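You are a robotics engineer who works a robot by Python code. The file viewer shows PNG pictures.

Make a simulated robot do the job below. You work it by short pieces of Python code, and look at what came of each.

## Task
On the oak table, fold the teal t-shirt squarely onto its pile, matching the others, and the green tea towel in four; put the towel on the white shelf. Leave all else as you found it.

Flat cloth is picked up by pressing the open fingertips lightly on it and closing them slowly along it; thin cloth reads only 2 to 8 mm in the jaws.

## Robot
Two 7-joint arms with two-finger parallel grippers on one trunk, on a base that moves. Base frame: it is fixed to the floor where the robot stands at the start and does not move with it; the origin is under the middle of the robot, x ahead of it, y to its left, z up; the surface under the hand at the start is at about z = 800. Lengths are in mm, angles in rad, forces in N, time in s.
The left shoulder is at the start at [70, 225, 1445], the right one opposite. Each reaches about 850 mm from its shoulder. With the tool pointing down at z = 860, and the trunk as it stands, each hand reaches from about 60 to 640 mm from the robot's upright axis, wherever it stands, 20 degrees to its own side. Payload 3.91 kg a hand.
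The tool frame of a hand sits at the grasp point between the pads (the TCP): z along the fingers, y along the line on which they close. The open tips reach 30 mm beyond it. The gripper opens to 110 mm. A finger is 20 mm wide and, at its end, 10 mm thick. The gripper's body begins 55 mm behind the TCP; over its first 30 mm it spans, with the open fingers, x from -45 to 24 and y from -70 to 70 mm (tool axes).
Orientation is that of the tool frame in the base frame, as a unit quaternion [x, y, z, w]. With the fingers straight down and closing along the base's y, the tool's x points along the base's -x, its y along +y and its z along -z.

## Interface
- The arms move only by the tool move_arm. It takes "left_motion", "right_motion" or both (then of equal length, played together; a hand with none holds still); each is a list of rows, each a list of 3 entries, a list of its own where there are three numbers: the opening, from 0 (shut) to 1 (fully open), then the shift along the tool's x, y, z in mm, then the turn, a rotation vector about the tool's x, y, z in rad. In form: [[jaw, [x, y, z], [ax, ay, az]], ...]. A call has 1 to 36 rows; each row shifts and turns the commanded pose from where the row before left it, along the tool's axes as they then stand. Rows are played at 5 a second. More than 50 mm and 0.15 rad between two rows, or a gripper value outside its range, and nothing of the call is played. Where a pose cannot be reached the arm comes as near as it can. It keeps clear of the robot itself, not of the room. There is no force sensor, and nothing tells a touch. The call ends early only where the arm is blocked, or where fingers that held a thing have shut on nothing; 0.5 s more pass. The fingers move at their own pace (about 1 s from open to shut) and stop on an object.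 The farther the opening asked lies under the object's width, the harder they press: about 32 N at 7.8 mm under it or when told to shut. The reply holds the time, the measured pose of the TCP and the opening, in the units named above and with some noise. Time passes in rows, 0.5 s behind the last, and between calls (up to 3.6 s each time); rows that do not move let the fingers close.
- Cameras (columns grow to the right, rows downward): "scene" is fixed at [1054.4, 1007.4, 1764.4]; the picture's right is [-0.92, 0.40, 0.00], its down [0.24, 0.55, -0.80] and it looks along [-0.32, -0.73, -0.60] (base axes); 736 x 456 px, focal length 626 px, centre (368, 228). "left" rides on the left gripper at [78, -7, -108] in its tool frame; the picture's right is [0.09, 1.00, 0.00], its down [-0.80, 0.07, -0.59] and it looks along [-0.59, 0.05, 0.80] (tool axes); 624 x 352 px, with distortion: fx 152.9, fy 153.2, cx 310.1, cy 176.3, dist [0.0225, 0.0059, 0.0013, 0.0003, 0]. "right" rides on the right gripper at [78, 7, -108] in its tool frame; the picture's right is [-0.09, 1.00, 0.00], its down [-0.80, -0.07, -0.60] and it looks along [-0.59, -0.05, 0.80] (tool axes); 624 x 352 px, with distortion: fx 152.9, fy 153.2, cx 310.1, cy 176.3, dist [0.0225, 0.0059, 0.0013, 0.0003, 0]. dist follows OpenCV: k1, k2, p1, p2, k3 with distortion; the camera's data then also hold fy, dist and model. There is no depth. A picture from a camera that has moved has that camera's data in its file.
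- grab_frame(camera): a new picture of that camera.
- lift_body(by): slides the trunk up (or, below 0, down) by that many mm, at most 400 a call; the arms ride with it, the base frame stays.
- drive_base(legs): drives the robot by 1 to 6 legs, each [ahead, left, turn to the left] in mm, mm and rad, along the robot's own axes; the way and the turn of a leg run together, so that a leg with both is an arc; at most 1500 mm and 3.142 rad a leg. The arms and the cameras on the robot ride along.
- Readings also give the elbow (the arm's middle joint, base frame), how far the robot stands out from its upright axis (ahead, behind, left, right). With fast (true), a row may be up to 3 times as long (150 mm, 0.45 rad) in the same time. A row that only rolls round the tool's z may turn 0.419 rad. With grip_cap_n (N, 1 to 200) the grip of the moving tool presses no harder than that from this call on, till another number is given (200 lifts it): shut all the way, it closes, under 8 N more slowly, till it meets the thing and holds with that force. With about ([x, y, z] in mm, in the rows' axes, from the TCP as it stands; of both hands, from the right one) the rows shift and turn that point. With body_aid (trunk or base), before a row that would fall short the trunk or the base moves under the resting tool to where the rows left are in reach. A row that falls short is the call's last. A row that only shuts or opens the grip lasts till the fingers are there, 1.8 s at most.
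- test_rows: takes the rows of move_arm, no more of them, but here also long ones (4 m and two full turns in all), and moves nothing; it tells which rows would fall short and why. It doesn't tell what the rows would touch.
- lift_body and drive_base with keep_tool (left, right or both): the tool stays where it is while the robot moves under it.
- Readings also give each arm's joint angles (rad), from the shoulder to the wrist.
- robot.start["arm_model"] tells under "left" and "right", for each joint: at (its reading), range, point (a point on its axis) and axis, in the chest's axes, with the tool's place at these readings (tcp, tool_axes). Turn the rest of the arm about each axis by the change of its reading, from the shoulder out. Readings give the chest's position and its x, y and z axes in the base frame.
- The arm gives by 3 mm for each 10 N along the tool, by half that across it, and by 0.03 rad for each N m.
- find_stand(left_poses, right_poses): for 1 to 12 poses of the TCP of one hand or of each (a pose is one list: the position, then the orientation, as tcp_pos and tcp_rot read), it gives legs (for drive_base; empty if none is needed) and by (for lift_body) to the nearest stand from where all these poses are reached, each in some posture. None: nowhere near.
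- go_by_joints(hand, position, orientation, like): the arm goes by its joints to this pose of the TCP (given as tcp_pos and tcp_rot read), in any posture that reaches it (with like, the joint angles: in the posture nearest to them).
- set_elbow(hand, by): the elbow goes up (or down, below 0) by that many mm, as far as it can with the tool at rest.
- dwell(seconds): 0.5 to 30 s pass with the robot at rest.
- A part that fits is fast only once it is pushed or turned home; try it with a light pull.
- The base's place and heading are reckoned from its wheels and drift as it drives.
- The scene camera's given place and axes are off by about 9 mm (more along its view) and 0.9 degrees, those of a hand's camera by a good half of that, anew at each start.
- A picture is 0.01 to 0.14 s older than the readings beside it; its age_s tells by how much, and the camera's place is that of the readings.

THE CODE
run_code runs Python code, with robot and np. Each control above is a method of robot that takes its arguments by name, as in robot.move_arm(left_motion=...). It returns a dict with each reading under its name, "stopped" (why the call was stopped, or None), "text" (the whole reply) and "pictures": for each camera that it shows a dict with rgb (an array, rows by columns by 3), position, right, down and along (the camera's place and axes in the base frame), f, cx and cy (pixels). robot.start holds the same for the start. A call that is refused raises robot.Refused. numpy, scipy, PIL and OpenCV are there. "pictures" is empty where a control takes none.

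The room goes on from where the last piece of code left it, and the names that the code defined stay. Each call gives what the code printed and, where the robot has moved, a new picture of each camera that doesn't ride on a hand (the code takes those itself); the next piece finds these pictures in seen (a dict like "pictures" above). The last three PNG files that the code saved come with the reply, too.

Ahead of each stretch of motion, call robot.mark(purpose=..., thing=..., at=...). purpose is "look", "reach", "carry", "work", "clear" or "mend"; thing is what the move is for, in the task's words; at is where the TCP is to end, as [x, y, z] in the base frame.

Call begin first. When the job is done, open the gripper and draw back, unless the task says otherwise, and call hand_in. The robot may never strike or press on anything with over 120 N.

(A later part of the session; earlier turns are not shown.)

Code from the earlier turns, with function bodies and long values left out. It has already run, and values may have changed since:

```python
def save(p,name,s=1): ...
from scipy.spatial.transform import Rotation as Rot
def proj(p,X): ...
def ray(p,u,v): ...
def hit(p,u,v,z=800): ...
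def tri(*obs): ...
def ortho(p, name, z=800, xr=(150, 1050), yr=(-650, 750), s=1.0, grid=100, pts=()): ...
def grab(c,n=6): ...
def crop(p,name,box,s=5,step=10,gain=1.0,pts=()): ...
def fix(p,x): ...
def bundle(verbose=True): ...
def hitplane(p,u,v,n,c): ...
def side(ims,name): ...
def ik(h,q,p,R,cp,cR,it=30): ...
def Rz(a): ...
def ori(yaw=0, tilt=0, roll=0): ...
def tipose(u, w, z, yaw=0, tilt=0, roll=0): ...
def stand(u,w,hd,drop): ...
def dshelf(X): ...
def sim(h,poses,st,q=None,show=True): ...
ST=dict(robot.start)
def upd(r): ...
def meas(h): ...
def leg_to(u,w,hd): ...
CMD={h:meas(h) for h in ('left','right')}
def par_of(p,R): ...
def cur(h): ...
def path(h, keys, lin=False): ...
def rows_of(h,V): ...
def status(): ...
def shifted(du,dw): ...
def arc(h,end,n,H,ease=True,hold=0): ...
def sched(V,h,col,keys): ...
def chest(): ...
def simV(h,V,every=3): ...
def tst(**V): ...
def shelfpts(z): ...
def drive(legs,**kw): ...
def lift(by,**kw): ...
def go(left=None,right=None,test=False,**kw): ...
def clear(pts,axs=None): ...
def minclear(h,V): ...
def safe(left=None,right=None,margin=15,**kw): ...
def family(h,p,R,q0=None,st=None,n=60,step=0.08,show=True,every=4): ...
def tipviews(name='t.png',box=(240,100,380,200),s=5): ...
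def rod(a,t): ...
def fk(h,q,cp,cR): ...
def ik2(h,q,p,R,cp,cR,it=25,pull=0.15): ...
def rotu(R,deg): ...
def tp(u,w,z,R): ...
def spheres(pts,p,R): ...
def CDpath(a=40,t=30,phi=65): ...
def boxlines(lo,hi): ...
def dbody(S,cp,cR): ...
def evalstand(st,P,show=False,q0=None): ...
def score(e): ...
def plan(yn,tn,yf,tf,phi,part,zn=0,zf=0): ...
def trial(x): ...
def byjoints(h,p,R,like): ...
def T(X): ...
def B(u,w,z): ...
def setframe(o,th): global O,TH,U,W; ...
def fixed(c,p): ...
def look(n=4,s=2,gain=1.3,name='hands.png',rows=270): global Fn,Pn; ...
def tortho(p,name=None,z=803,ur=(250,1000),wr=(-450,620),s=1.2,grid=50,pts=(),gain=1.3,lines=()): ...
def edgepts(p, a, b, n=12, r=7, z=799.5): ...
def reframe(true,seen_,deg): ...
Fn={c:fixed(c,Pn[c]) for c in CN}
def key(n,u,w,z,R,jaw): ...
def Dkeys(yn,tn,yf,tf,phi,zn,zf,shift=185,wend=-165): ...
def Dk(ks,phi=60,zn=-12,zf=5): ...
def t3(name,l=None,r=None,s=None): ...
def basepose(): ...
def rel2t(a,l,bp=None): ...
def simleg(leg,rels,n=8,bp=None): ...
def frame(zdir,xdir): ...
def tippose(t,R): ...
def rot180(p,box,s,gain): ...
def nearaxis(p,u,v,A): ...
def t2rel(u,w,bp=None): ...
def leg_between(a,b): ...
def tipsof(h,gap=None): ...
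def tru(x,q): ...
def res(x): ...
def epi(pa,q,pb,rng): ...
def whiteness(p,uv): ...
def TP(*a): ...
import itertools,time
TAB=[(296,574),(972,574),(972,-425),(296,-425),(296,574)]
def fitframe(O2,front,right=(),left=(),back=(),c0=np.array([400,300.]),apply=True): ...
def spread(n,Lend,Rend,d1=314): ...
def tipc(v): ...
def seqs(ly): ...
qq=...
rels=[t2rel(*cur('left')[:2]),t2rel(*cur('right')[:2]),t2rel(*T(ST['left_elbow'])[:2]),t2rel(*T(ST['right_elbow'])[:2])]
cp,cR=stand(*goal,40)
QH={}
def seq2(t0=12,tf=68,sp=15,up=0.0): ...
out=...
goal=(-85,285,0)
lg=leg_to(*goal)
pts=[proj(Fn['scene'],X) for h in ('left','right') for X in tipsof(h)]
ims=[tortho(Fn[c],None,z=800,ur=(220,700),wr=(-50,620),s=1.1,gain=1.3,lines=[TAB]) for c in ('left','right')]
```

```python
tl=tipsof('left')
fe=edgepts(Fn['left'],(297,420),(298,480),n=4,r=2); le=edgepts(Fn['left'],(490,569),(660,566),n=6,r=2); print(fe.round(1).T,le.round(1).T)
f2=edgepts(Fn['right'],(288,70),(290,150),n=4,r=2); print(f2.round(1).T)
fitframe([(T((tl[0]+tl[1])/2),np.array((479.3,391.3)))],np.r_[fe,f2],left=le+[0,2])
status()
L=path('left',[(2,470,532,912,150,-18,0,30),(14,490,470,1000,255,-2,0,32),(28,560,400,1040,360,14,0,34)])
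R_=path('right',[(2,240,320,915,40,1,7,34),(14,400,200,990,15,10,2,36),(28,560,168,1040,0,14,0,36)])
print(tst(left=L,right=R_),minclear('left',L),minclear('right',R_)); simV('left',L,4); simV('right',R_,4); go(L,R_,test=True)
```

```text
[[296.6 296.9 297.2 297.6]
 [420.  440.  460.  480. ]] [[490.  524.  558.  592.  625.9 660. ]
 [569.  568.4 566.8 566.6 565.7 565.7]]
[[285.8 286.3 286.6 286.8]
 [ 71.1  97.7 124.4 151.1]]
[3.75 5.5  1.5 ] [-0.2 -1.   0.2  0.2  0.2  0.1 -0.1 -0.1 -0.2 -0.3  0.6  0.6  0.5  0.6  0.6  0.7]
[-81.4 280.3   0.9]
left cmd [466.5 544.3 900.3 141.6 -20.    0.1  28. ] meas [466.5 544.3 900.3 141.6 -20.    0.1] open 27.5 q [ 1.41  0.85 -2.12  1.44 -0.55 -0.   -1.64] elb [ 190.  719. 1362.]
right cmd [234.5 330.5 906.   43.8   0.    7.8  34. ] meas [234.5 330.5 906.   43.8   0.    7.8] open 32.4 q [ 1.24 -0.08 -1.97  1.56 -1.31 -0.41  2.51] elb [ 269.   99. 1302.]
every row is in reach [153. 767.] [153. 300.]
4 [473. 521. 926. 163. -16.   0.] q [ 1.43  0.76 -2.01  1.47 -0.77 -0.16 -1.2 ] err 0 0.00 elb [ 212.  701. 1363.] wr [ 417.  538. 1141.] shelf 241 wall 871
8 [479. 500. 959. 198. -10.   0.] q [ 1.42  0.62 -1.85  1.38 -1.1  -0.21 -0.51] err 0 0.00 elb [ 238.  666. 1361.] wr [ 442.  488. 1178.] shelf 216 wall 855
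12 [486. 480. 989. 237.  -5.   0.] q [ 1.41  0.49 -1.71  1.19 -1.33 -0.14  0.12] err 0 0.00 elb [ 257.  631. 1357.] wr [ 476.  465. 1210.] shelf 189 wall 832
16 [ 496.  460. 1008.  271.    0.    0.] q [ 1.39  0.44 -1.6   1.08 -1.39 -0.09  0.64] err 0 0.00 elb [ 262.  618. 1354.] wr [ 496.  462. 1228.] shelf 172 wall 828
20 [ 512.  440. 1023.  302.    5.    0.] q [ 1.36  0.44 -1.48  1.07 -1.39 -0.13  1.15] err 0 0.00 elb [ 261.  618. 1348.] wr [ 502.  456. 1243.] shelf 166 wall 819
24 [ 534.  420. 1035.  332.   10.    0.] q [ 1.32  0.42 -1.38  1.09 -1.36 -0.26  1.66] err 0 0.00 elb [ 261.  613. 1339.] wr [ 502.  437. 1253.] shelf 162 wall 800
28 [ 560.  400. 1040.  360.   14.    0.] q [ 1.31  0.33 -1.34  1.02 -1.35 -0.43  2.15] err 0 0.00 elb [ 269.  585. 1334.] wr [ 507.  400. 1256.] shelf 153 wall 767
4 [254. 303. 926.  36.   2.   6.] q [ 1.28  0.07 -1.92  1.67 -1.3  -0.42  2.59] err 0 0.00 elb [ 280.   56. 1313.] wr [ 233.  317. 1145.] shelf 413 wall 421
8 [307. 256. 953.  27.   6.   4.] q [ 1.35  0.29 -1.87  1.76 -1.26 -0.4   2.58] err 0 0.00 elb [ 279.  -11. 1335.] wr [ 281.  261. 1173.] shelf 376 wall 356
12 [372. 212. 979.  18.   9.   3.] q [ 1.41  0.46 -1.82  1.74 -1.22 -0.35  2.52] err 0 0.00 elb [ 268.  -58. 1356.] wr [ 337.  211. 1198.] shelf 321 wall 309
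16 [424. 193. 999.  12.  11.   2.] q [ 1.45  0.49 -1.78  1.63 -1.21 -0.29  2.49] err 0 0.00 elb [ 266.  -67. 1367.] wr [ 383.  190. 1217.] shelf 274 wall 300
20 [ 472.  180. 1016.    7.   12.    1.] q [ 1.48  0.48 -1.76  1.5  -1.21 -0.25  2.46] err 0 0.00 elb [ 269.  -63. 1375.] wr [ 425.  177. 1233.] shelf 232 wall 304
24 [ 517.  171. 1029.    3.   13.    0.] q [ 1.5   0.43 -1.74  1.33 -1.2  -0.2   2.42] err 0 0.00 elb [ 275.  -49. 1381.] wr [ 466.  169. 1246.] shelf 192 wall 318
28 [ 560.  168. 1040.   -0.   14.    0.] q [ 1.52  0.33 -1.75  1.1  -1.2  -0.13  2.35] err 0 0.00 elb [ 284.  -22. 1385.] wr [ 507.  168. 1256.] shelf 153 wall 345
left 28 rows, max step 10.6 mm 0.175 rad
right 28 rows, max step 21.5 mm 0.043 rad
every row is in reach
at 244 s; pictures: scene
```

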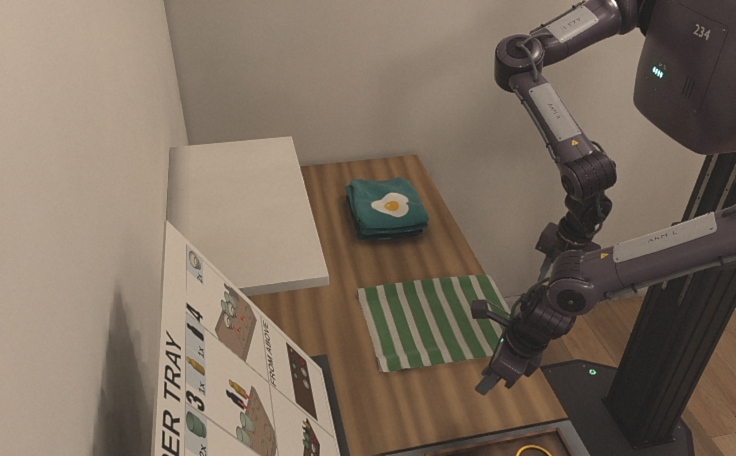

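```python
L=path('left',[(2,470,535,910,152,-18,0,30),(16,495,470,985,258,-2,0,32),(31,575,396,1020,360,14,0,34)])
R_=path('right',[(2,240,322,914,41,1,7,34),(16,420,200,985,15,10,2,36),(31,575,168,1020,0,14,0,36)])
robot.mark(purpose='reach',thing='green tea towel',at=B(597,392,830).tolist())
safe(L,R_)
lift(-140)
look(3,gain=1.2)
ims=[tortho(Fn[c],None,z=803,ur=(450,700),wr=(100,460),s=1.8,gain=1.3) for c in ('left','right')]
side(ims,'b.png')
```

```text
every row is in reach {'left': array([134., 763.]), 'right': array([134., 308.])}
left 31 rows, max step 8.8 mm 0.144 rad
right 31 rows, max step 19.8 mm 0.039 rad
left cmd [ 575.  396. 1020.   -0.   14.    0.   34.] meas [ 575.2  395.6 1020.1   -0.1   14.1    0.2] open 33.5 q [ 1.3   0.28 -1.36  0.92 -1.29 -0.42  2.08] elb [ 269.  571. 1330.]
right cmd [ 575.  168. 1020.   -0.   14.   -0.   36.] meas [ 575.1  167.8 1020.1   -0.1   13.8    0.1] open 35.4 q [ 1.5   0.28 -1.8   1.01 -1.15 -0.1   2.33] elb [ 283.   -9. 1381.]
None [-15.3, 273.1, 1264.9]
left cmd [574.5 396.3 880.8  -0.1  14.1   0.2  34. ] meas [574.5 396.3 880.8  -0.1  14.1   0.2] open 33.5 q [ 1.31  0.28 -1.39  0.93 -1.28 -0.39  2.1 ] elb [ 269.  572. 1194.]
right cmd [574.  168.2 881.3  -0.1  14.    0.1  36. ] meas [574.  168.2 881.3  -0.1  14.    0.1] open 35.4 q [ 1.51  0.28 -1.81  1.02 -1.14 -0.09  2.34] elb [ 284.   -9. 1243.]
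at 253 s; pictures: scene, hands.png, b.png
```

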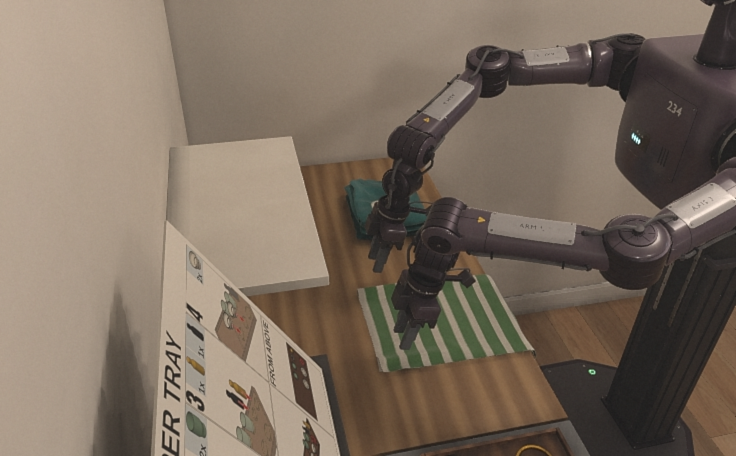

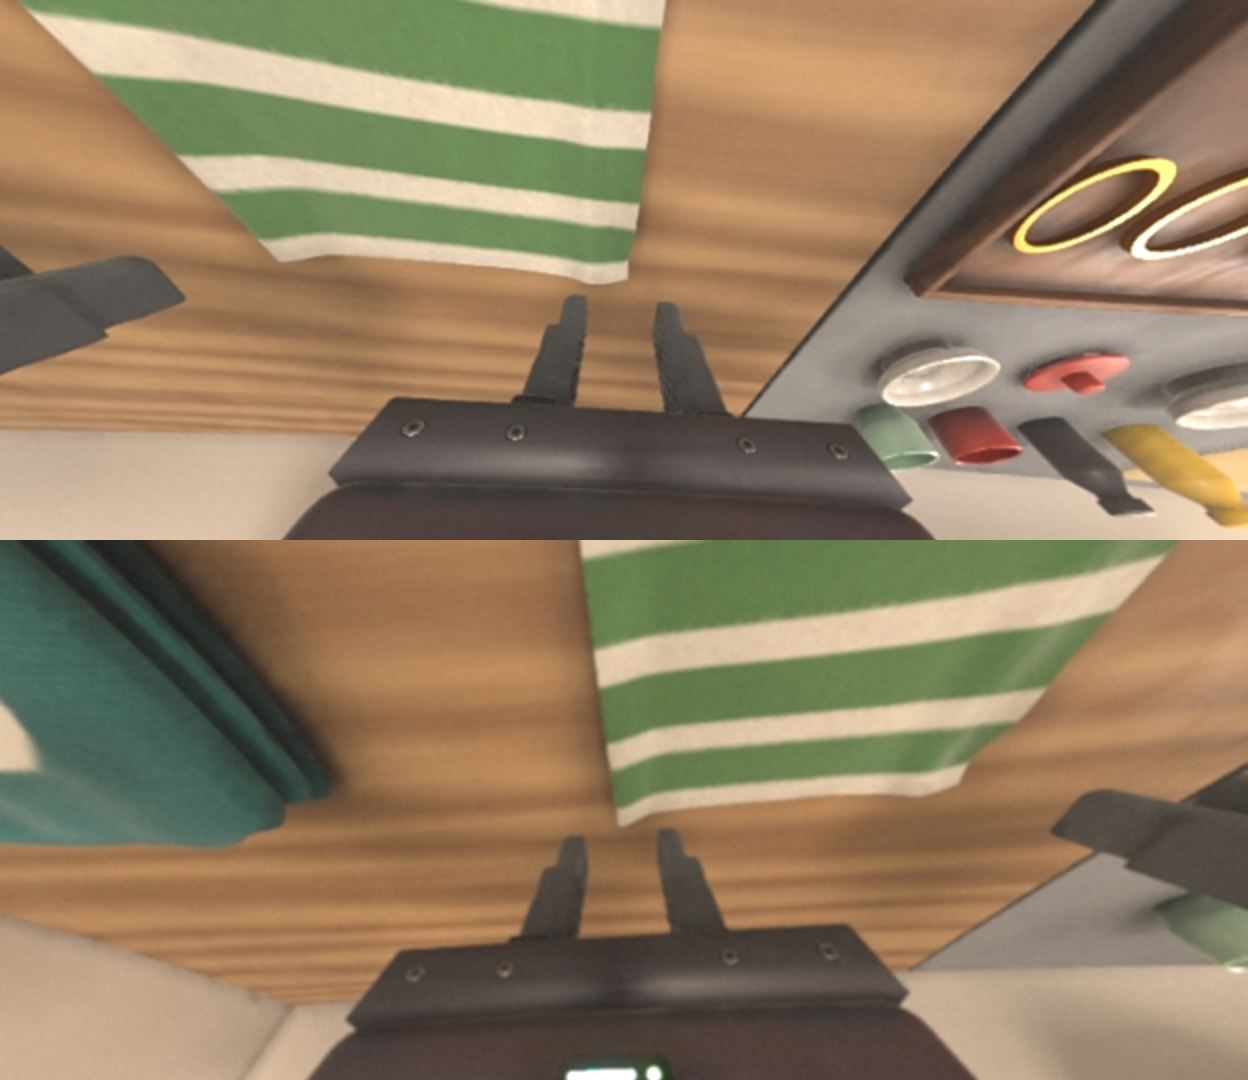

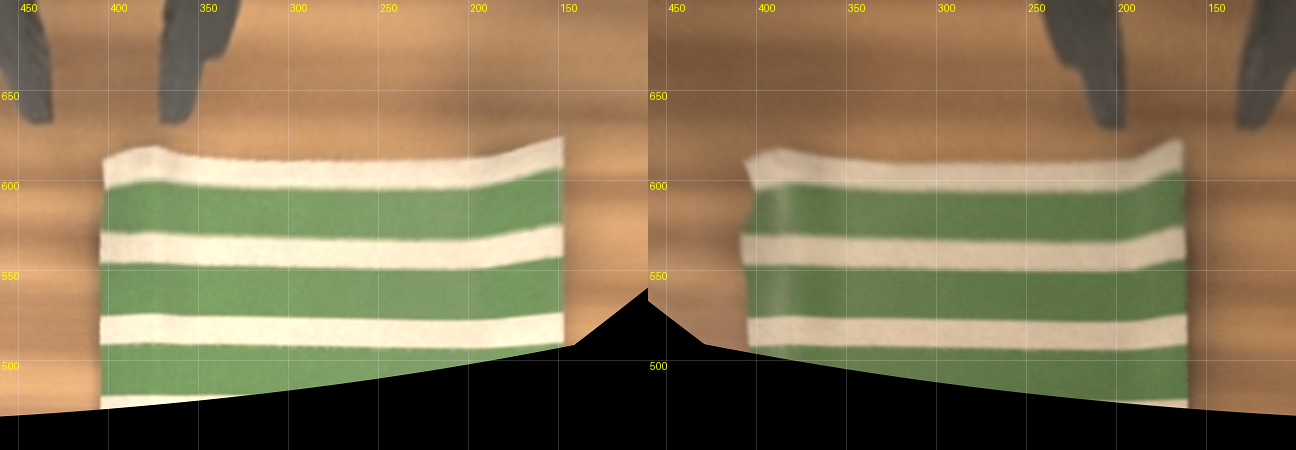

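```python
t3('crease corner',l=(139,130.5),r=(309.5,143)); t3('open corner top',l=(313.7,138.3),r=(480.5,121),s=(382,371.7)); t3('hump',l=(295,141.7),r=(461,127.7))
print('lower corner',T(hit(Fn['scene'],379,371.3,801)).round(1), 'far edge',T(hit(Fn['left'],200,129,803)).round(1))
def foldkeys(h):
    w,w1,ro=(391.5,380,5) if h=='left' else (169.5,181,-4)
    return [(4,602,w,815,0,9,ro,33),(7,602,w,800,0,9,ro,33),(12,602,w1,800,0,9,ro,0),(16,552,w1,853,0,20,0,0),(22,446,w1,955,0,40,0,0),(28,350,w1,890,0,58,0,0),(33,285,w1,828,0,70,0,0)]
L=path('left',foldkeys('left')); R_=path('right',foldkeys('right'))
print(tst(left=L,right=R_),minclear('left',L),minclear('right',R_)); simV('left',L,3); simV('right',R_,3)
```

```text
crease corner [612.2 165.2 817.2] [[-0.1, -0.3], [0.0, 0.3]]
open corner top [608.7 404.  805.7] [[0.2, 0.5], [-1.8, 0.8], [0.9, 0.1]]
hump [609.  376.1 815.5] [[0.0, -0.3], [-0.1, 0.3]]
lower corner [615.  397.2 801. ] far edge [611.2 236.2 803. ]
every row is in reach [115. 535.] [118. 253.]
3 [600. 392. 825.  -0.   9.   5.] q [ 1.29 -0.08 -1.17  0.08 -1.12 -0.35  1.53] err 0 0.00 elb [ 278.  463. 1189.] wr [ 564.  410. 1043.] shelf 115 wall 772
6 [602. 392. 802.   0.   9.   5.] q [ 1.21 -0.06 -0.69  0.06 -0.91 -0.71  1.16] err 0 0.00 elb [ 274.  473. 1173.] wr [ 568.  411. 1020.] shelf 128 wall 773
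9 [602. 387. 800.   0.   9.   5.] q [ 1.2  -0.07 -0.66  0.05 -0.88 -0.74  1.13] err 0 0.00 elb [ 274.  472. 1172.] wr [ 568.  407. 1018.] shelf 130 wall 769
12 [602. 380. 800.   0.   9.   5.] q [ 1.2  -0.08 -0.64  0.05 -0.86 -0.76  1.11] err 0 0.00 elb [ 273.  468. 1171.] wr [ 568.  399. 1018.] shelf 130 wall 761
15 [568. 380. 836.   0.  17.   1.] q [ 1.36 -0.38 -1.67  0.05 -1.27  0.08  1.57] err 155 0.55 elb [ 255.  375. 1205.] wr [ 514.  254. 1071.] shelf 151 wall 614
18 [519. 380. 893.   0.  26.   0.] q [ 1.5  -0.38 -1.64  0.05 -1.42  0.08  1.35] err 146 0.84 elb [ 261.  376. 1245.] wr [ 525.  256. 1148.] shelf 141 wall 618
21 [464. 380. 949.   0.  37.   0.] q [ 1.74 -0.38 -1.6   0.05 -1.45  0.11  1.16] err 232 0.99 elb [ 258.  376. 1310.] wr [ 535.  254. 1277.] shelf 133 wall 613
24 [413. 380. 943.   0.  46.   0.] q [ 2.07 -0.38 -1.52  0.05 -1.45  0.12  0.9 ] err 414 1.20 elb [ 230.  376. 1393.] wr [ 501.  249. 1449.] shelf 262 wall 604
27 [365. 380. 903.   0.  55.   0.] q [ 2.6  -0.38 -1.5   0.05 -1.45  0.08  0.83] err 701 1.29 elb [ 133.  375. 1496.] wr [ 338.  246. 1680.] shelf 549 wall 602
30 [322. 380. 866.   0.  63.   0.] q [ 2.95 -0.38 -1.3   0.05 -1.45  0.09  0.82] err 879 1.38 elb [  34.  375. 1534.] wr [ 150.  233. 1776.] shelf 686 wall 579
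33 [285. 380. 828.   0.  70.   0.] q [ 2.95 -0.38 -0.67  0.05 -1.45  0.05  0.15] err 932 2.09 elb [  27.  384. 1539.] wr [ 107.  212. 1777.] shelf 686 wall 535
3 [600. 169. 825.  -0.   9.  -4.] q [ 1.38  0.01 -1.91  0.42 -1.07  0.2   2.09] err 0 0.00 elb [ 287.   71. 1200.] wr [ 564.  155. 1043.] shelf 118 wall 419
6 [602. 170. 802.   0.   9.  -4.] q [ 1.31 -0.12 -2.17  0.2  -0.97  0.45  2.16] err 0 0.00 elb [ 277.  109. 1178.] wr [ 568.  154. 1021.] shelf 127 wall 419
9 [602. 174. 800.   0.   9.  -4.] q [ 1.31 -0.14 -2.22  0.2  -0.94  0.49  2.21] err 0 0.00 elb [ 275.  112. 1176.] wr [ 568.  158. 1018.] shelf 129 wall 419
12 [602. 181. 800.   0.   9.  -4.] q [ 1.31 -0.15 -2.28  0.2  -0.92  0.53  2.26] err 0 0.00 elb [ 274.  116. 1175.] wr [ 568.  166. 1018.] shelf 129 wall 419
15 [568. 181. 836.   0.  17.  -1.] q [ 1.3   0.29 -1.57  0.98 -1.11 -0.34  2.19] err 0 0.00 elb [ 277.  -11. 1185.] wr [ 505.  179. 1050.] shelf 167 wall 356
18 [519. 181. 893.   0.  26.   0.] q [ 1.33  0.52 -1.55  1.52 -1.17 -0.58  2.46] err 0 0.00 elb [ 258.  -77. 1199.] wr [ 421.  181. 1094.] shelf 231 wall 290
21 [464. 181. 949.   0.  37.   0.] q [ 1.37  0.64 -1.54  1.93 -1.31 -0.79  2.75] err 0 0.00 elb [ 244. -108. 1215.] wr [ 332.  181. 1132.] shelf 304 wall 259
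24 [413. 181. 943.   0.  46.   0.] q [ 1.3   0.66 -1.61  2.14 -1.37 -1.1   2.96] err 0 0.00 elb [ 236. -113. 1196.] wr [ 254.  181. 1103.] shelf 377 wall 254
27 [365. 181. 903.   0.  55.   0.] q [ 1.25  0.63 -1.89  2.2  -1.15 -1.47  2.98] err 0 0.00 elb [ 235. -106. 1177.] wr [ 184.  181. 1036.] shelf 439 wall 261
30 [322. 181. 866.   0.  63.   0.] q [ 1.31  0.44 -2.28  2.15 -0.78 -1.74  2.98] err 0 0.00 elb [ 260.  -60. 1179.] wr [126. 181. 975.] shelf 416 wall 307
33 [285. 181. 828.   0.  70.   0.] q [ 1.24  0.22 -2.54  2.02 -0.48 -1.93  2.98] err 0 0.00 elb [ 268.    2. 1151.] wr [ 78. 181. 913.] shelf 399 wall 369
at 253 s; pictures: scene
```

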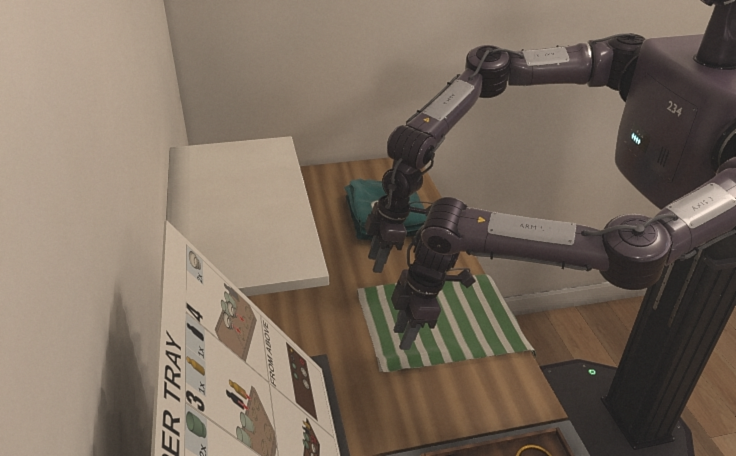

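```python
fam={h:family(h,*CMD[h],every=6) for h in ('left','right')}
def simq(h,V,q,every=3,st=None):
    cp,cR=st or chest(); q=np.array(q)
    for i,v in enumerate(V):
        q,e,m,pts=ik2(h,q,*(tipose(*v[:6]) if not isinstance(v,tuple) else v),cp,cR,25,pull=0.05)
        if i%every==every-1 or i==len(V)-1: print(i+1,'q',q.round(2),'err %.0f m %.2f'%(e,m),'elb',T(pts[3]).round(0),'j5',T(pts[4]).round(0),np.round(clear(pts)))
    return q
qd=min(fam['left'],key=lambda x:x[1][3][2])[0]; print(qd.round(2))
def foldkeys(h):
    w,w1,ro=(391.5,380,5) if h=='left' else (169.5,181,-4)
    return [(4,602,w,815,0,12,ro,33),(7,602,w,800,0,12,ro,33),(12,602,w1,800,0,12,ro,0),(16,552,w1,853,0,22,0,0),(22,446,w1,955,0,40,0,0),(28,350,w1,890,0,58,0,0),(33,285,w1,828,0,70,0,0)]
simq('left',path('left',foldkeys('left')),qd)
```

```text
q [ 0.67 -0.17 -0.27  1.09  0.84 -1.52 -0.53] elb [ 188.  447. 1046.] j5 [ 457.  360. 1084.] shelf 146 wall 727
  q [ 0.63 -0.12 -0.27  1.17  0.49 -1.56 -0.21] elb [ 179.  462. 1035.] j5 [ 450.  382. 1080.] shelf 146 wall 749
  q [ 0.61 -0.09 -0.23  1.2   0.13 -1.57  0.1 ] elb [ 175.  472. 1030.] j5 [ 449.  405. 1078.] shelf 146 wall 764
  q [ 0.61 -0.08 -0.18  1.2  -0.23 -1.57  0.41] elb [ 177.  478. 1031.] j5 [ 454.  427. 1080.] shelf 146 wall 764
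  q [ 0.65 -0.06 -0.14  1.15 -0.59 -1.55  0.72] elb [ 187.  485. 1039.] j5 [ 466.  447. 1084.] shelf 146 wall 764
  q [ 0.72 -0.02 -0.14  1.06 -0.92 -1.51  1.04] elb [ 202.  495. 1053.] j5 [ 483.  462. 1092.] shelf 146 wall 764
  q [ 0.82  0.04 -0.24  0.95 -1.19 -1.39  1.36] elb [ 222.  512. 1075.] j5 [ 503.  470. 1106.] shelf 146 wall 764
  q [ 0.94  0.12 -0.48  0.88 -1.33 -1.16  1.62] elb [ 240.  533. 1102.] j5 [ 517.  466. 1126.] shelf 146 wall 764
  q [ 1.06  0.2  -0.79  0.86 -1.36 -0.89  1.8 ] elb [ 254.  551. 1132.] j5 [ 523.  454. 1146.] shelf 144 wall 764
  q [ 1.19  0.26 -1.11  0.88 -1.33 -0.61  1.96] elb [ 266.  564. 1164.] j5 [ 522.  437. 1160.] shelf 145 wall 764
  q [ 1.34  0.28 -1.45  0.92 -1.26 -0.35  2.11] elb [ 275.  569. 1199.] j5 [ 516.  419. 1168.] shelf 146 wall 764
  q [ 1.49  0.27 -1.77  0.97 -1.15 -0.1   2.27] elb [ 282.  566. 1235.] j5 [ 508.  403. 1170.] shelf 146 wall 764
  q [ 1.63  0.22 -2.09  1.04 -0.99  0.11  2.46] elb [ 285.  554. 1272.] j5 [ 497.  392. 1167.] shelf 146 wall 759
  q [ 1.76  0.14 -2.38  1.1  -0.78  0.28  2.67] elb [ 286.  533. 1306.] j5 [ 485.  388. 1162.] shelf 146 wall 755
  q [ 1.82  0.07 -2.55  1.14 -0.63  0.36  2.8 ] elb [ 284.  517. 1323.] j5 [ 480.  389. 1159.] shelf 146 wall 756
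  q [ 0.61 -0.1  -0.27  1.2   0.36 -1.58 -0.06] elb [ 180.   89. 1031.] j5 [ 448.  173. 1079.] shelf 146 wall 419
  q [ 0.6  -0.08 -0.22  1.22 -0.   -1.58  0.25] elb [ 178.   82. 1028.] j5 [ 451.  150. 1079.] shelf 146 wall 419
  q [ 0.62 -0.06 -0.17  1.2  -0.37 -1.58  0.56] elb [ 183.   76. 1032.] j5 [ 459.  129. 1081.] shelf 146 wall 419
  q [ 0.67 -0.04 -0.13  1.14 -0.72 -1.56  0.87] elb [ 195.   70. 1041.] j5 [ 473.  112. 1087.] shelf 146 wall 419
  q [ 0.75 -0.01 -0.15  1.04 -1.04 -1.5   1.19] elb [ 212.   60. 1057.] j5 [ 492.   99. 1096.] shelf 146 wall 419
  q [ 0.85  0.06 -0.3   0.93 -1.28 -1.35  1.5 ] elb [ 233.   42. 1082.] j5 [ 511.   96. 1112.] shelf 146 wall 409
  q [ 0.97  0.15 -0.57  0.88 -1.38 -1.1   1.73] elb [ 250.   20. 1110.] j5 [ 523.  103. 1133.] shelf 144 wall 387
  q [ 1.1   0.23 -0.89  0.88 -1.38 -0.82  1.9 ] elb [ 264.    3. 1140.] j5 [ 525.  117. 1151.] shelf 142 wall 370
  q [ 1.24  0.27 -1.22  0.9  -1.33 -0.54  2.05] elb [ 275.   -7. 1174.] j5 [ 522.  135. 1164.] shelf 145 wall 360
  q [ 1.38  0.29 -1.55  0.95 -1.24 -0.28  2.19] elb [ 283.  -10. 1209.] j5 [ 515.  152. 1170.] shelf 146 wall 357
  q [ 1.53  0.26 -1.87  1.01 -1.12 -0.04  2.36] elb [ 289.   -4. 1247.] j5 [ 505.  167. 1170.] shelf 146 wall 363
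  q [ 1.68  0.2  -2.18  1.07 -0.94  0.16  2.55] elb [ 292.   11. 1284.] j5 [ 494.  176. 1167.] shelf 146 wall 378
  q [ 1.8   0.11 -2.47  1.14 -0.72  0.32  2.76] elb [ 290.   35. 1317.] j5 [ 483.  178. 1161.] shelf 146 wall 402
  q [ 1.83  0.08 -2.55  1.15 -0.65  0.35  2.83] elb [ 289.   44. 1325.] j5 [ 480.  177. 1160.] shelf 146 wall 411
[ 0.61 -0.09 -0.22  1.21  0.07 -1.57  0.15]
3 q [ 0.74 -0.07 -0.12  0.85 -0.37 -1.35  0.49] err 0 m 0.03 elb [ 204.  480. 1056.] j5 [ 488.  445. 1041.] [131. 772.]
6 q [ 0.78 -0.04 -0.17  0.73 -0.46 -1.25  0.6 ] err 0 m 0.06 elb [ 214.  488. 1066.] j5 [ 495.  453. 1026.] [139. 773.]
9 q [ 0.81 -0.03 -0.2   0.69 -0.53 -1.22  0.68] err 0 m 0.07 elb [ 219.  491. 1071.] j5 [ 498.  453. 1027.] [140. 769.]
12 q [ 0.83 -0.03 -0.24  0.66 -0.58 -1.19  0.75] err 0 m 0.07 elb [ 223.  491. 1076.] j5 [ 502.  449. 1029.] [140. 761.]
15 q [ 0.61  0.05 -0.32  1.15 -0.68 -1.34  0.95] err 0 m 0.15 elb [ 175.  512. 1029.] j5 [ 451.  443. 1050.] [182. 749.]
18 q [ 0.4   0.11 -0.32  1.61 -0.75 -1.45  1.06] err 0 m 0.21 elb [122. 530. 996.] j5 [ 381.  445. 1083.] [235. 747.]
21 q [ 0.24  0.19 -0.35  1.99 -0.76 -1.52  1.15] err 0 m 0.29 elb [ 75. 554. 982.] j5 [ 304.  448. 1116.] [304. 747.]
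24 q [ 0.38  0.7  -0.82  2.21 -0.55 -1.38  1.55] err 0 m 0.31 elb [  88.  685. 1048.] j5 [ 242.  454. 1112.] [377. 747.]
27 q [ 1.5   0.67 -2.32  2.25 -0.01 -1.42  2.14] err 0 m 0.25 elb [ 230.  679. 1233.] j5 [ 197.  443. 1076.] [451. 747.]
30 q [ 1.49  0.32 -2.53  2.18 -0.3  -1.68  2.75] err 0 m 0.04 elb [ 274.  590. 1224.] j5 [ 165.  408. 1032.] [410. 747.]
33 q [ 1.27  0.19 -2.56  2.03 -0.45 -1.84  2.98] err 19 m 0.01 elb [ 267.  552. 1160.] j5 [128. 386. 973.] [405. 740.]
at 253 s; pictures: none, as the robot has not moved
```

```python
def prow(h,poses,jaws=None,start=None):
    p,R=start or CMD[h]; rows=[]
    for i,(p1,R1) in enumerate(poses):
        rows.append([float((jaws[i] if jaws is not None else 20)/110),(R.T@(p1-p)).tolist(),Rot.from_matrix(R.T@R1).as_rotvec().tolist()]); p,R=p1,R1
    return rows
S_=seq2()
for h in ('left','right'):
    print(h,robot.test_rows(**{h+'_motion':prow(h,S_[h][1:])})['text'])
print(robot.test_rows(**{h+'_motion':prow(h,S_[h][1:]) for h in S_})['text'])
```

```text
left left hand would fall short: row 6, 7, 8, 9, 10 (row 6: joint 3, 6 at its end (1 is at the shoulder); short by 29.0 mm and 0.314 rad; another posture of the arm reaches the last pose; with body_aid the robot looks for a place from which the rows are in reach)
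right right hand would fall short: row 6, 7, 8, 9, 10 (row 6: joint 3, 6 at its end (1 is at the shoulder); short by 31.0 mm and 0.314 rad; another posture of the arm reaches the last pose; with body_aid the robot looks for a place from which the rows are in reach)
left hand would fall short: row 6, 7, 8, 9, 10 (row 6: joint 3, 6 at its end (1 is at the shoulder); short by 29.0 mm and 0.314 rad; another posture of the arm reaches the last pose; with body_aid the robot looks for a place from which the rows are in reach)
right hand would fall short: row 6, 7, 8, 9, 10 (row 6: joint 3, 6 at its end (1 is at the shoulder); short by 31.0 mm and 0.314 rad; another posture of the arm reaches the last pose; with body_aid the robot looks for a place from which the rows are in reach)
at 253 s; pictures: scene
```

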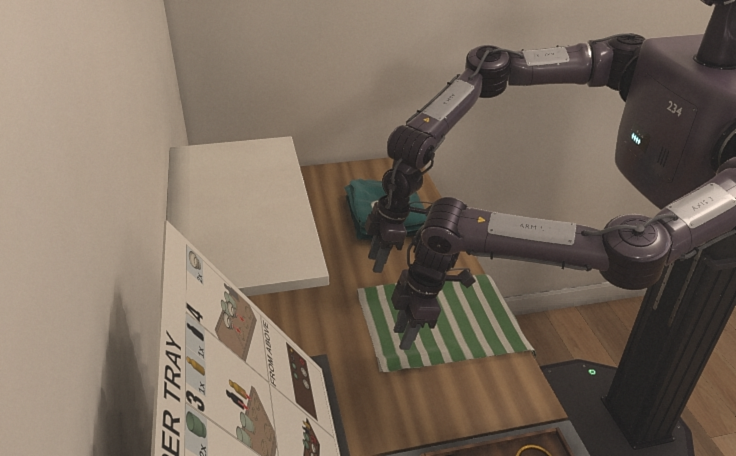

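```python
for h,by in (('left',-166),('right',-216)):
    r=upd(robot.set_elbow(hand=h,by=by)); CMD[h]=meas(h); print(r['stopped'],r['time_s'])
status()
print(robot.test_rows(**{h+'_motion':prow(h,S_[h][1:]) for h in S_})['text'])
```

```text
None 255.8
None 258.6
left cmd [574.1 395.8 879.7  -0.1  13.8  -0.2  34. ] meas [574.6 396.  879.9  -0.1  13.9  -0.2] open 33.5 q [ 0.65 -0.06 -0.14  1.15 -0.58 -1.56  0.72] elb [ 182.  486. 1040.]
right cmd [573.9 168.2 879.8  -0.2  13.8   0.1  36. ] meas [573.9 168.2 879.8  -0.2  13.8   0.1] open 35.4 q [ 0.69 -0.03 -0.13  1.11 -0.85 -1.54  1.  ] elb [ 195.   67. 1047.]
every row is in reach
at 259 s; pictures: scene
```

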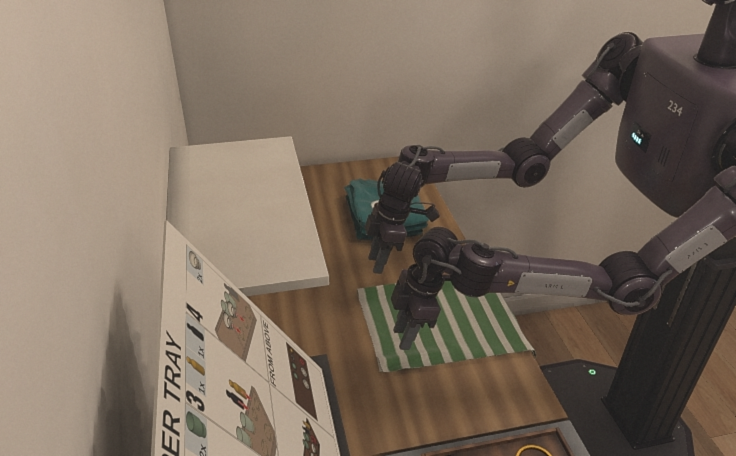

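```python
L=path('left',[(3,600,393,825,0,12,5,36),(5,603,393,806,0,11,5,36),(7,603,393,800.2,0,11,5,36)])
R_=path('right',[(3,598,169,830,0,12,-4,36),(5,601,169,806,0,11,-4,36),(7,601,169,799.8,0,11,-4,36)])
robot.mark(purpose='reach',thing='green tea towel',at=tipose(*L[-1,:6])[0].tolist())
safe(L,R_)
look(2,name=None); tipviews('t.png',(250,90,370,190),5)
```

```text
every row is in reach {'left': array([130., 768.]), 'right': array([130., 419.])}
left 7 rows, max step 25.1 mm 0.046 rad
right 7 rows, max step 21.7 mm 0.038 rad
left cmd [603.  393.  800.2  -0.   11.    5.   36. ] meas [604.2 393.4 802.1  -0.   11.5   5.1] open 36.6 q [ 0.8  -0.04 -0.16  0.7  -0.47 -1.24  0.6 ] elb [ 214.  490. 1071.]
right cmd [601.  169.  799.8  -0.   11.   -4.   36. ] meas [602.  169.1 802.    0.1  11.1  -3.9] open 35.3 q [ 0.83  0.01 -0.25  0.67 -0.65 -1.21  0.83] elb [ 225.   59. 1078.]
at 260 s; pictures: scene, t.png
```

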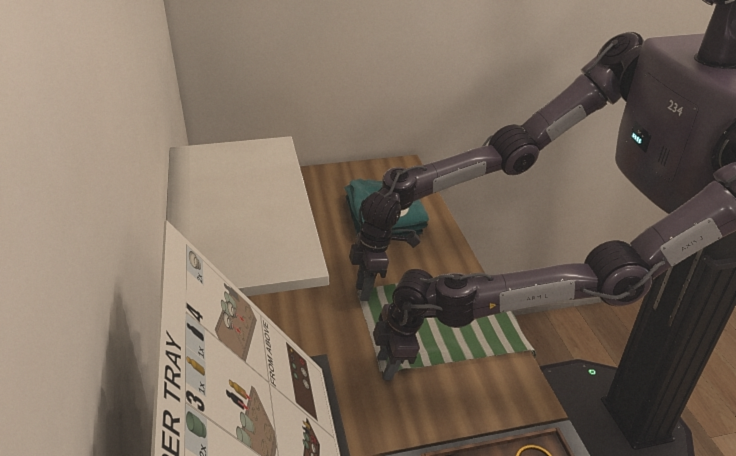

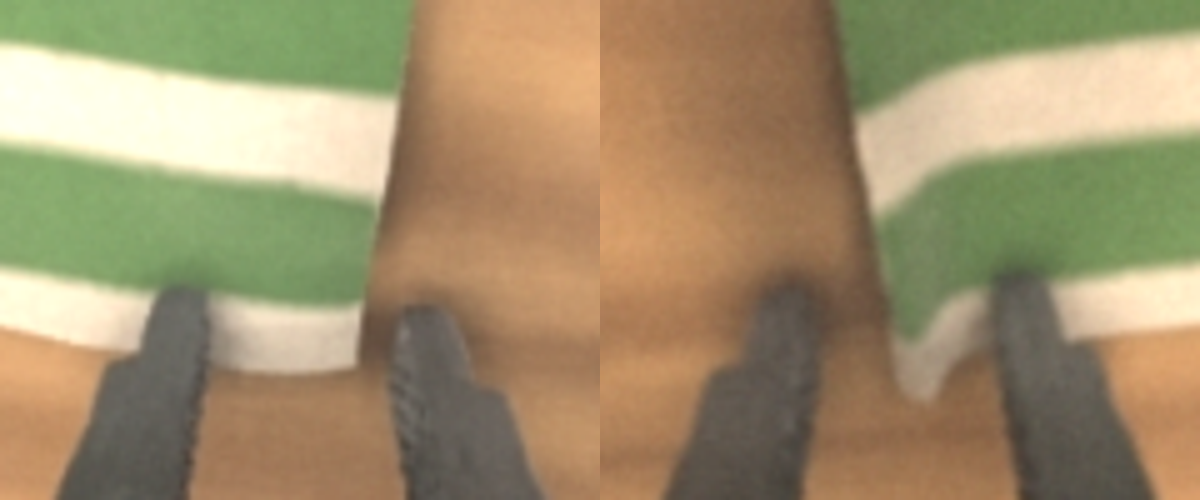

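```python
L=path('left',[(4,603,386,799.5,0,11,5.5,18),(8,603,381,799.3,0,11,6,0),(9,603,381,799.5,0,11,6,0),(12,580,381,828,0,15,3,0)],lin=True)
R_=path('right',[(4,601,176,799.5,0,11,-4,18),(8,601,182,799.5,0,11,-4,0),(9,601,182,799.5,0,11,-4,0),(12,578,182,828,0,15,-2,0)],lin=True)
safe(L,R_)
look(2,gain=1.2)
crop(Pn['scene'],'a.png',(345,260,545,400),s=6,step=10,gain=1.5)
```

```text
every row is in reach {'left': array([136., 757.]), 'right': array([138., 419.])}
left 12 rows, max step 12.8 mm 0.029 rad
right 12 rows, max step 12.7 mm 0.026 rad
left cmd [580. 381. 828.   0.  15.   3.   0.] meas [580.3 381.1 827.9   0.2  15.    3.2] open 1.9 q [ 0.63 -0.03 -0.21  1.04 -0.5  -1.37  0.69] elb [ 178.  491. 1036.]
right cmd [578. 182. 828.  -0.  15.  -2.   0.] meas [578.5 181.7 828.4   0.2  15.3  -2. ] open 2.4 q [ 0.67  0.02 -0.27  1.02 -0.72 -1.33  0.95] elb [ 191.   54. 1042.]
at 263 s; pictures: scene, hands.png, a.png
```

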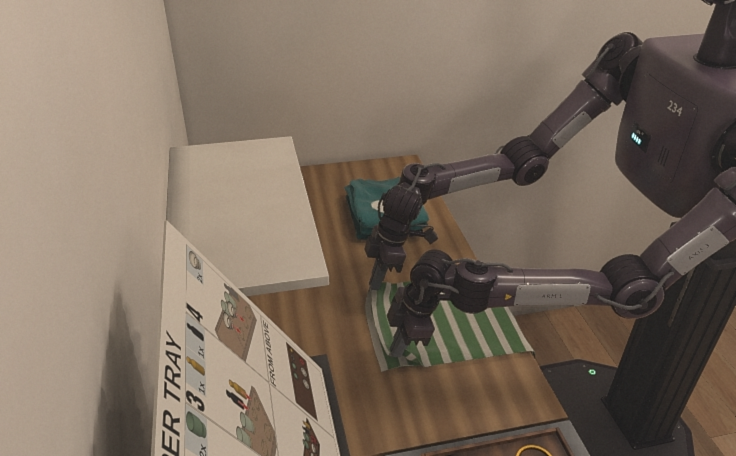

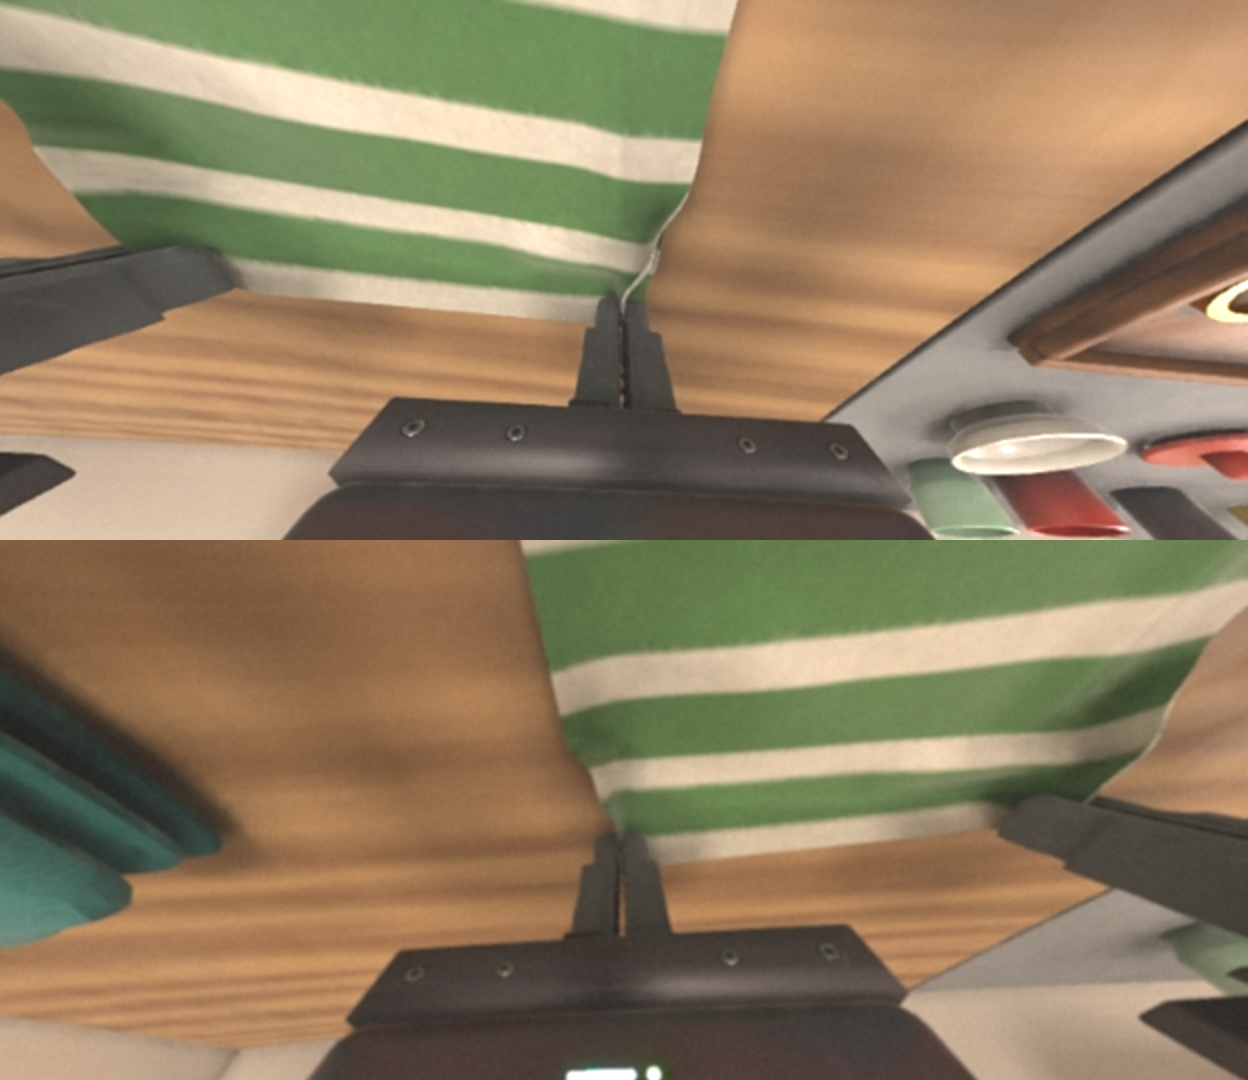

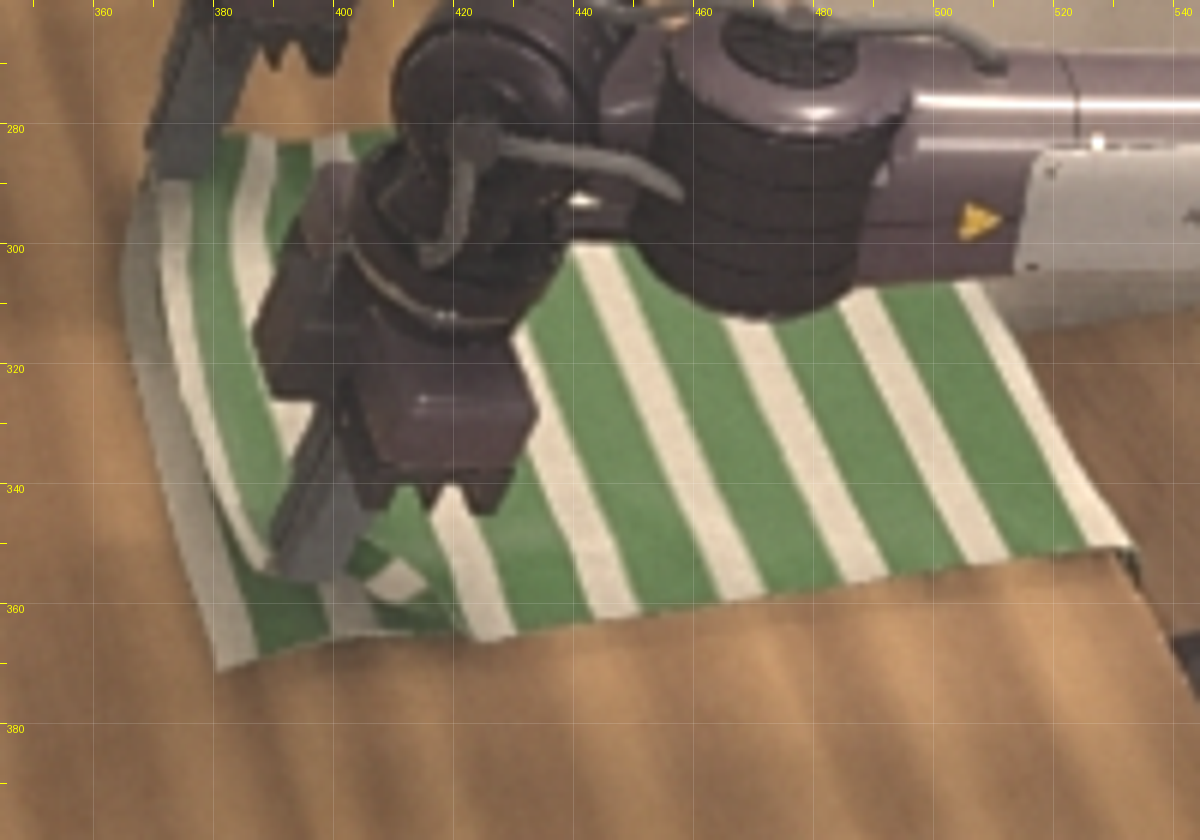

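```python
L=path('left',[(3,604,381,806,0,11,2,0),(6,604,390,808,0,10,0,24),(8,603,384,826,0,9,0,28)])
R_=path('right',[(3,601,182,805,0,11,-2,0),(8,601,182,804,0,11,-2,0)])
robot.mark(purpose='mend',thing='green tea towel',at=B(603,376,830).tolist())
safe(L,R_)
look(3,name=None)
crop(Pn['scene'],'a.png',(355,320,435,385),s=12,step=10,gain=1.5)
ims=[tortho(Fn[c],None,z=803,ur=(500,660),wr=(280,440),s=4,grid=20,gain=1.3) for c in ('left','right')]
side(ims,'b.png')
```

```text
every row is in reach {'left': array([116., 751.]), 'right': array([135., 419.])}
left 8 rows, max step 16.5 mm 0.031 rad
right 8 rows, max step 15.7 mm 0.032 rad
left cmd [603. 384. 826.  -0.   9.   0.  28.] meas [604.4 383.4 826.2  -0.1   9.2  -0.1] open 27.0 q [ 0.85 -0.08 -0.23  0.69 -0.43 -1.35  0.63] elb [ 223.  478. 1084.]
right cmd [601. 182. 804.   0.  11.  -2.   0.] meas [602.  181.7 804.6   0.1  11.1  -2.1] open 2.4 q [ 0.84 -0.02 -0.29  0.67 -0.62 -1.23  0.85] elb [ 226.   66. 1080.]
at 266 s; pictures: scene, a.png, b.png
```

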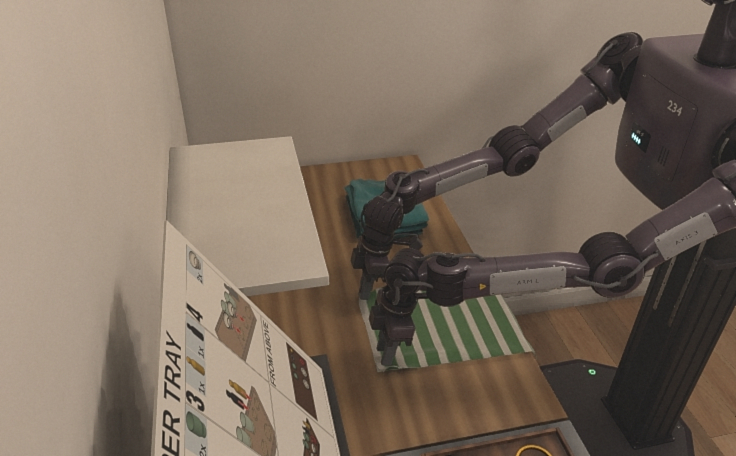

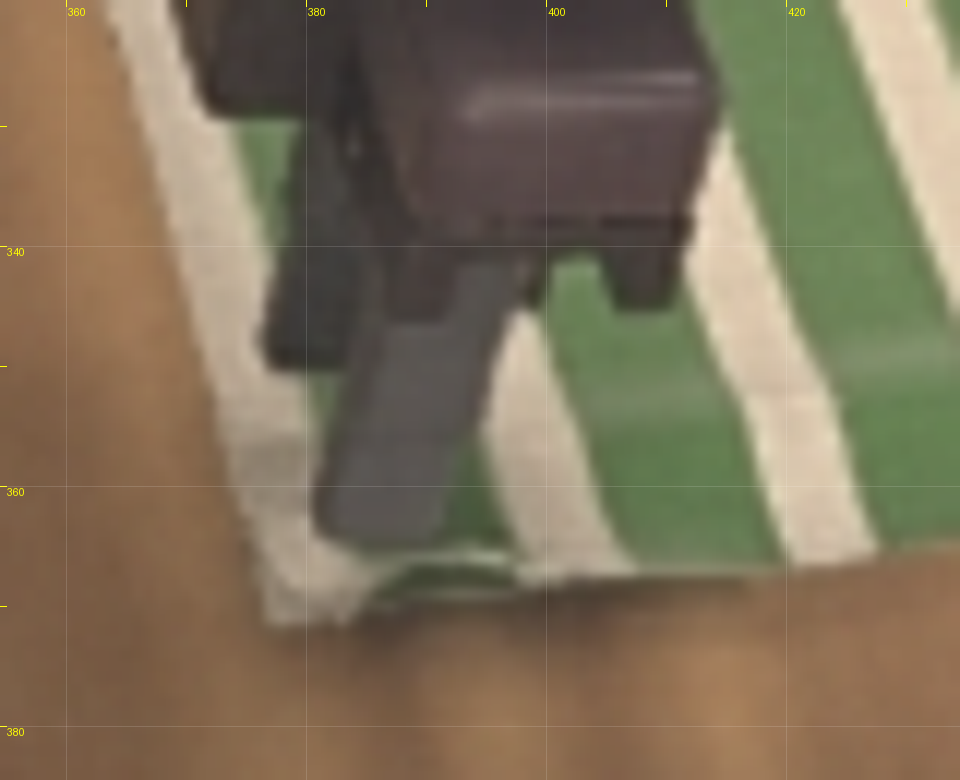

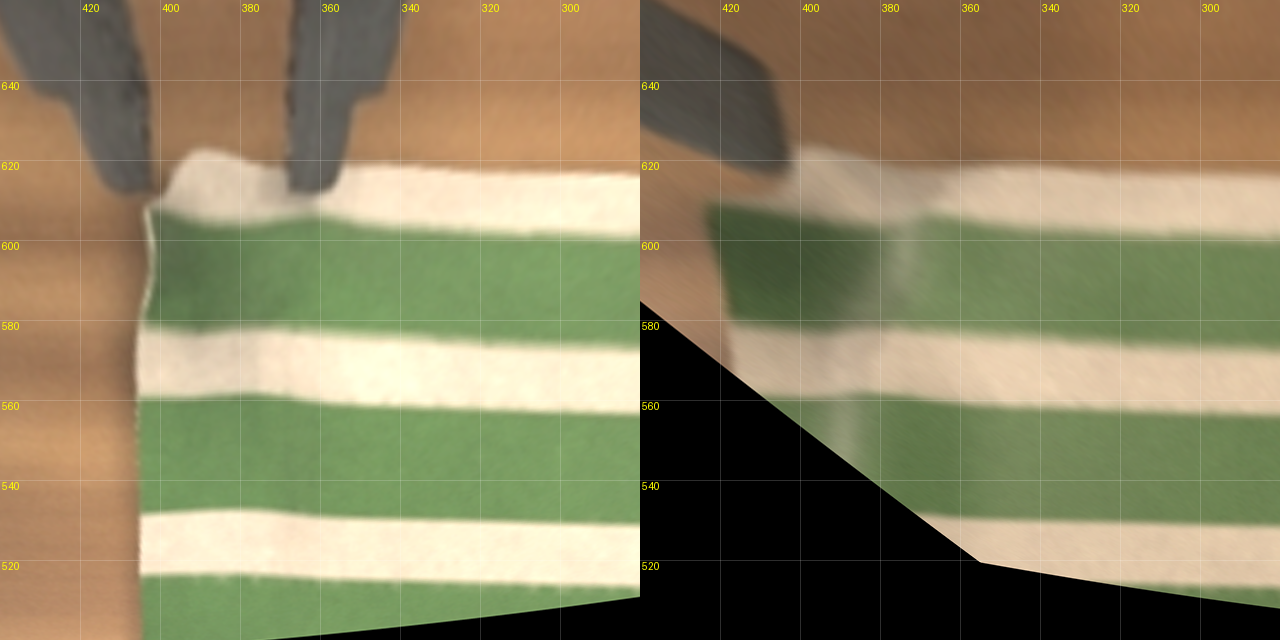

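```python
L=path('left',[(2,606,372,812,0,8,0,26),(4,606,372,801,0,8,0,26),(5,606,372,799.8,0,8,0,26),(11,606,362,799.8,0,8,0,0),(12,606,362,799.8,0,8,0,0)],lin=True)
safe(L)
look(2,name=None); tipviews('t.png',(250,90,370,190),5)
crop(Pn['scene'],'a.png',(355,320,435,385),s=12,step=10,gain=1.5)
```

```text
every row is in reach {'left': array([116., 729.])}
left 12 rows, max step 9.4 mm 0.009 rad
left cmd [606.  362.  799.8  -0.    8.    0.    0. ] meas [609.  361.1 802.4   0.1   8.3  -0. ] open 8.2 q [ 0.96 -0.14 -0.27  0.43 -0.32 -1.23  0.58] elb [ 240.  460. 1112.]
right cmd [601. 182. 804.   0.  11.  -2.   0.] meas [601.6 182.3 804.    0.1  11.1  -2.1] open 2.4 q [ 0.84 -0.02 -0.3   0.67 -0.61 -1.23  0.84] elb [ 227.   66. 1080.]
at 269 s; pictures: scene, t.png, a.png
```

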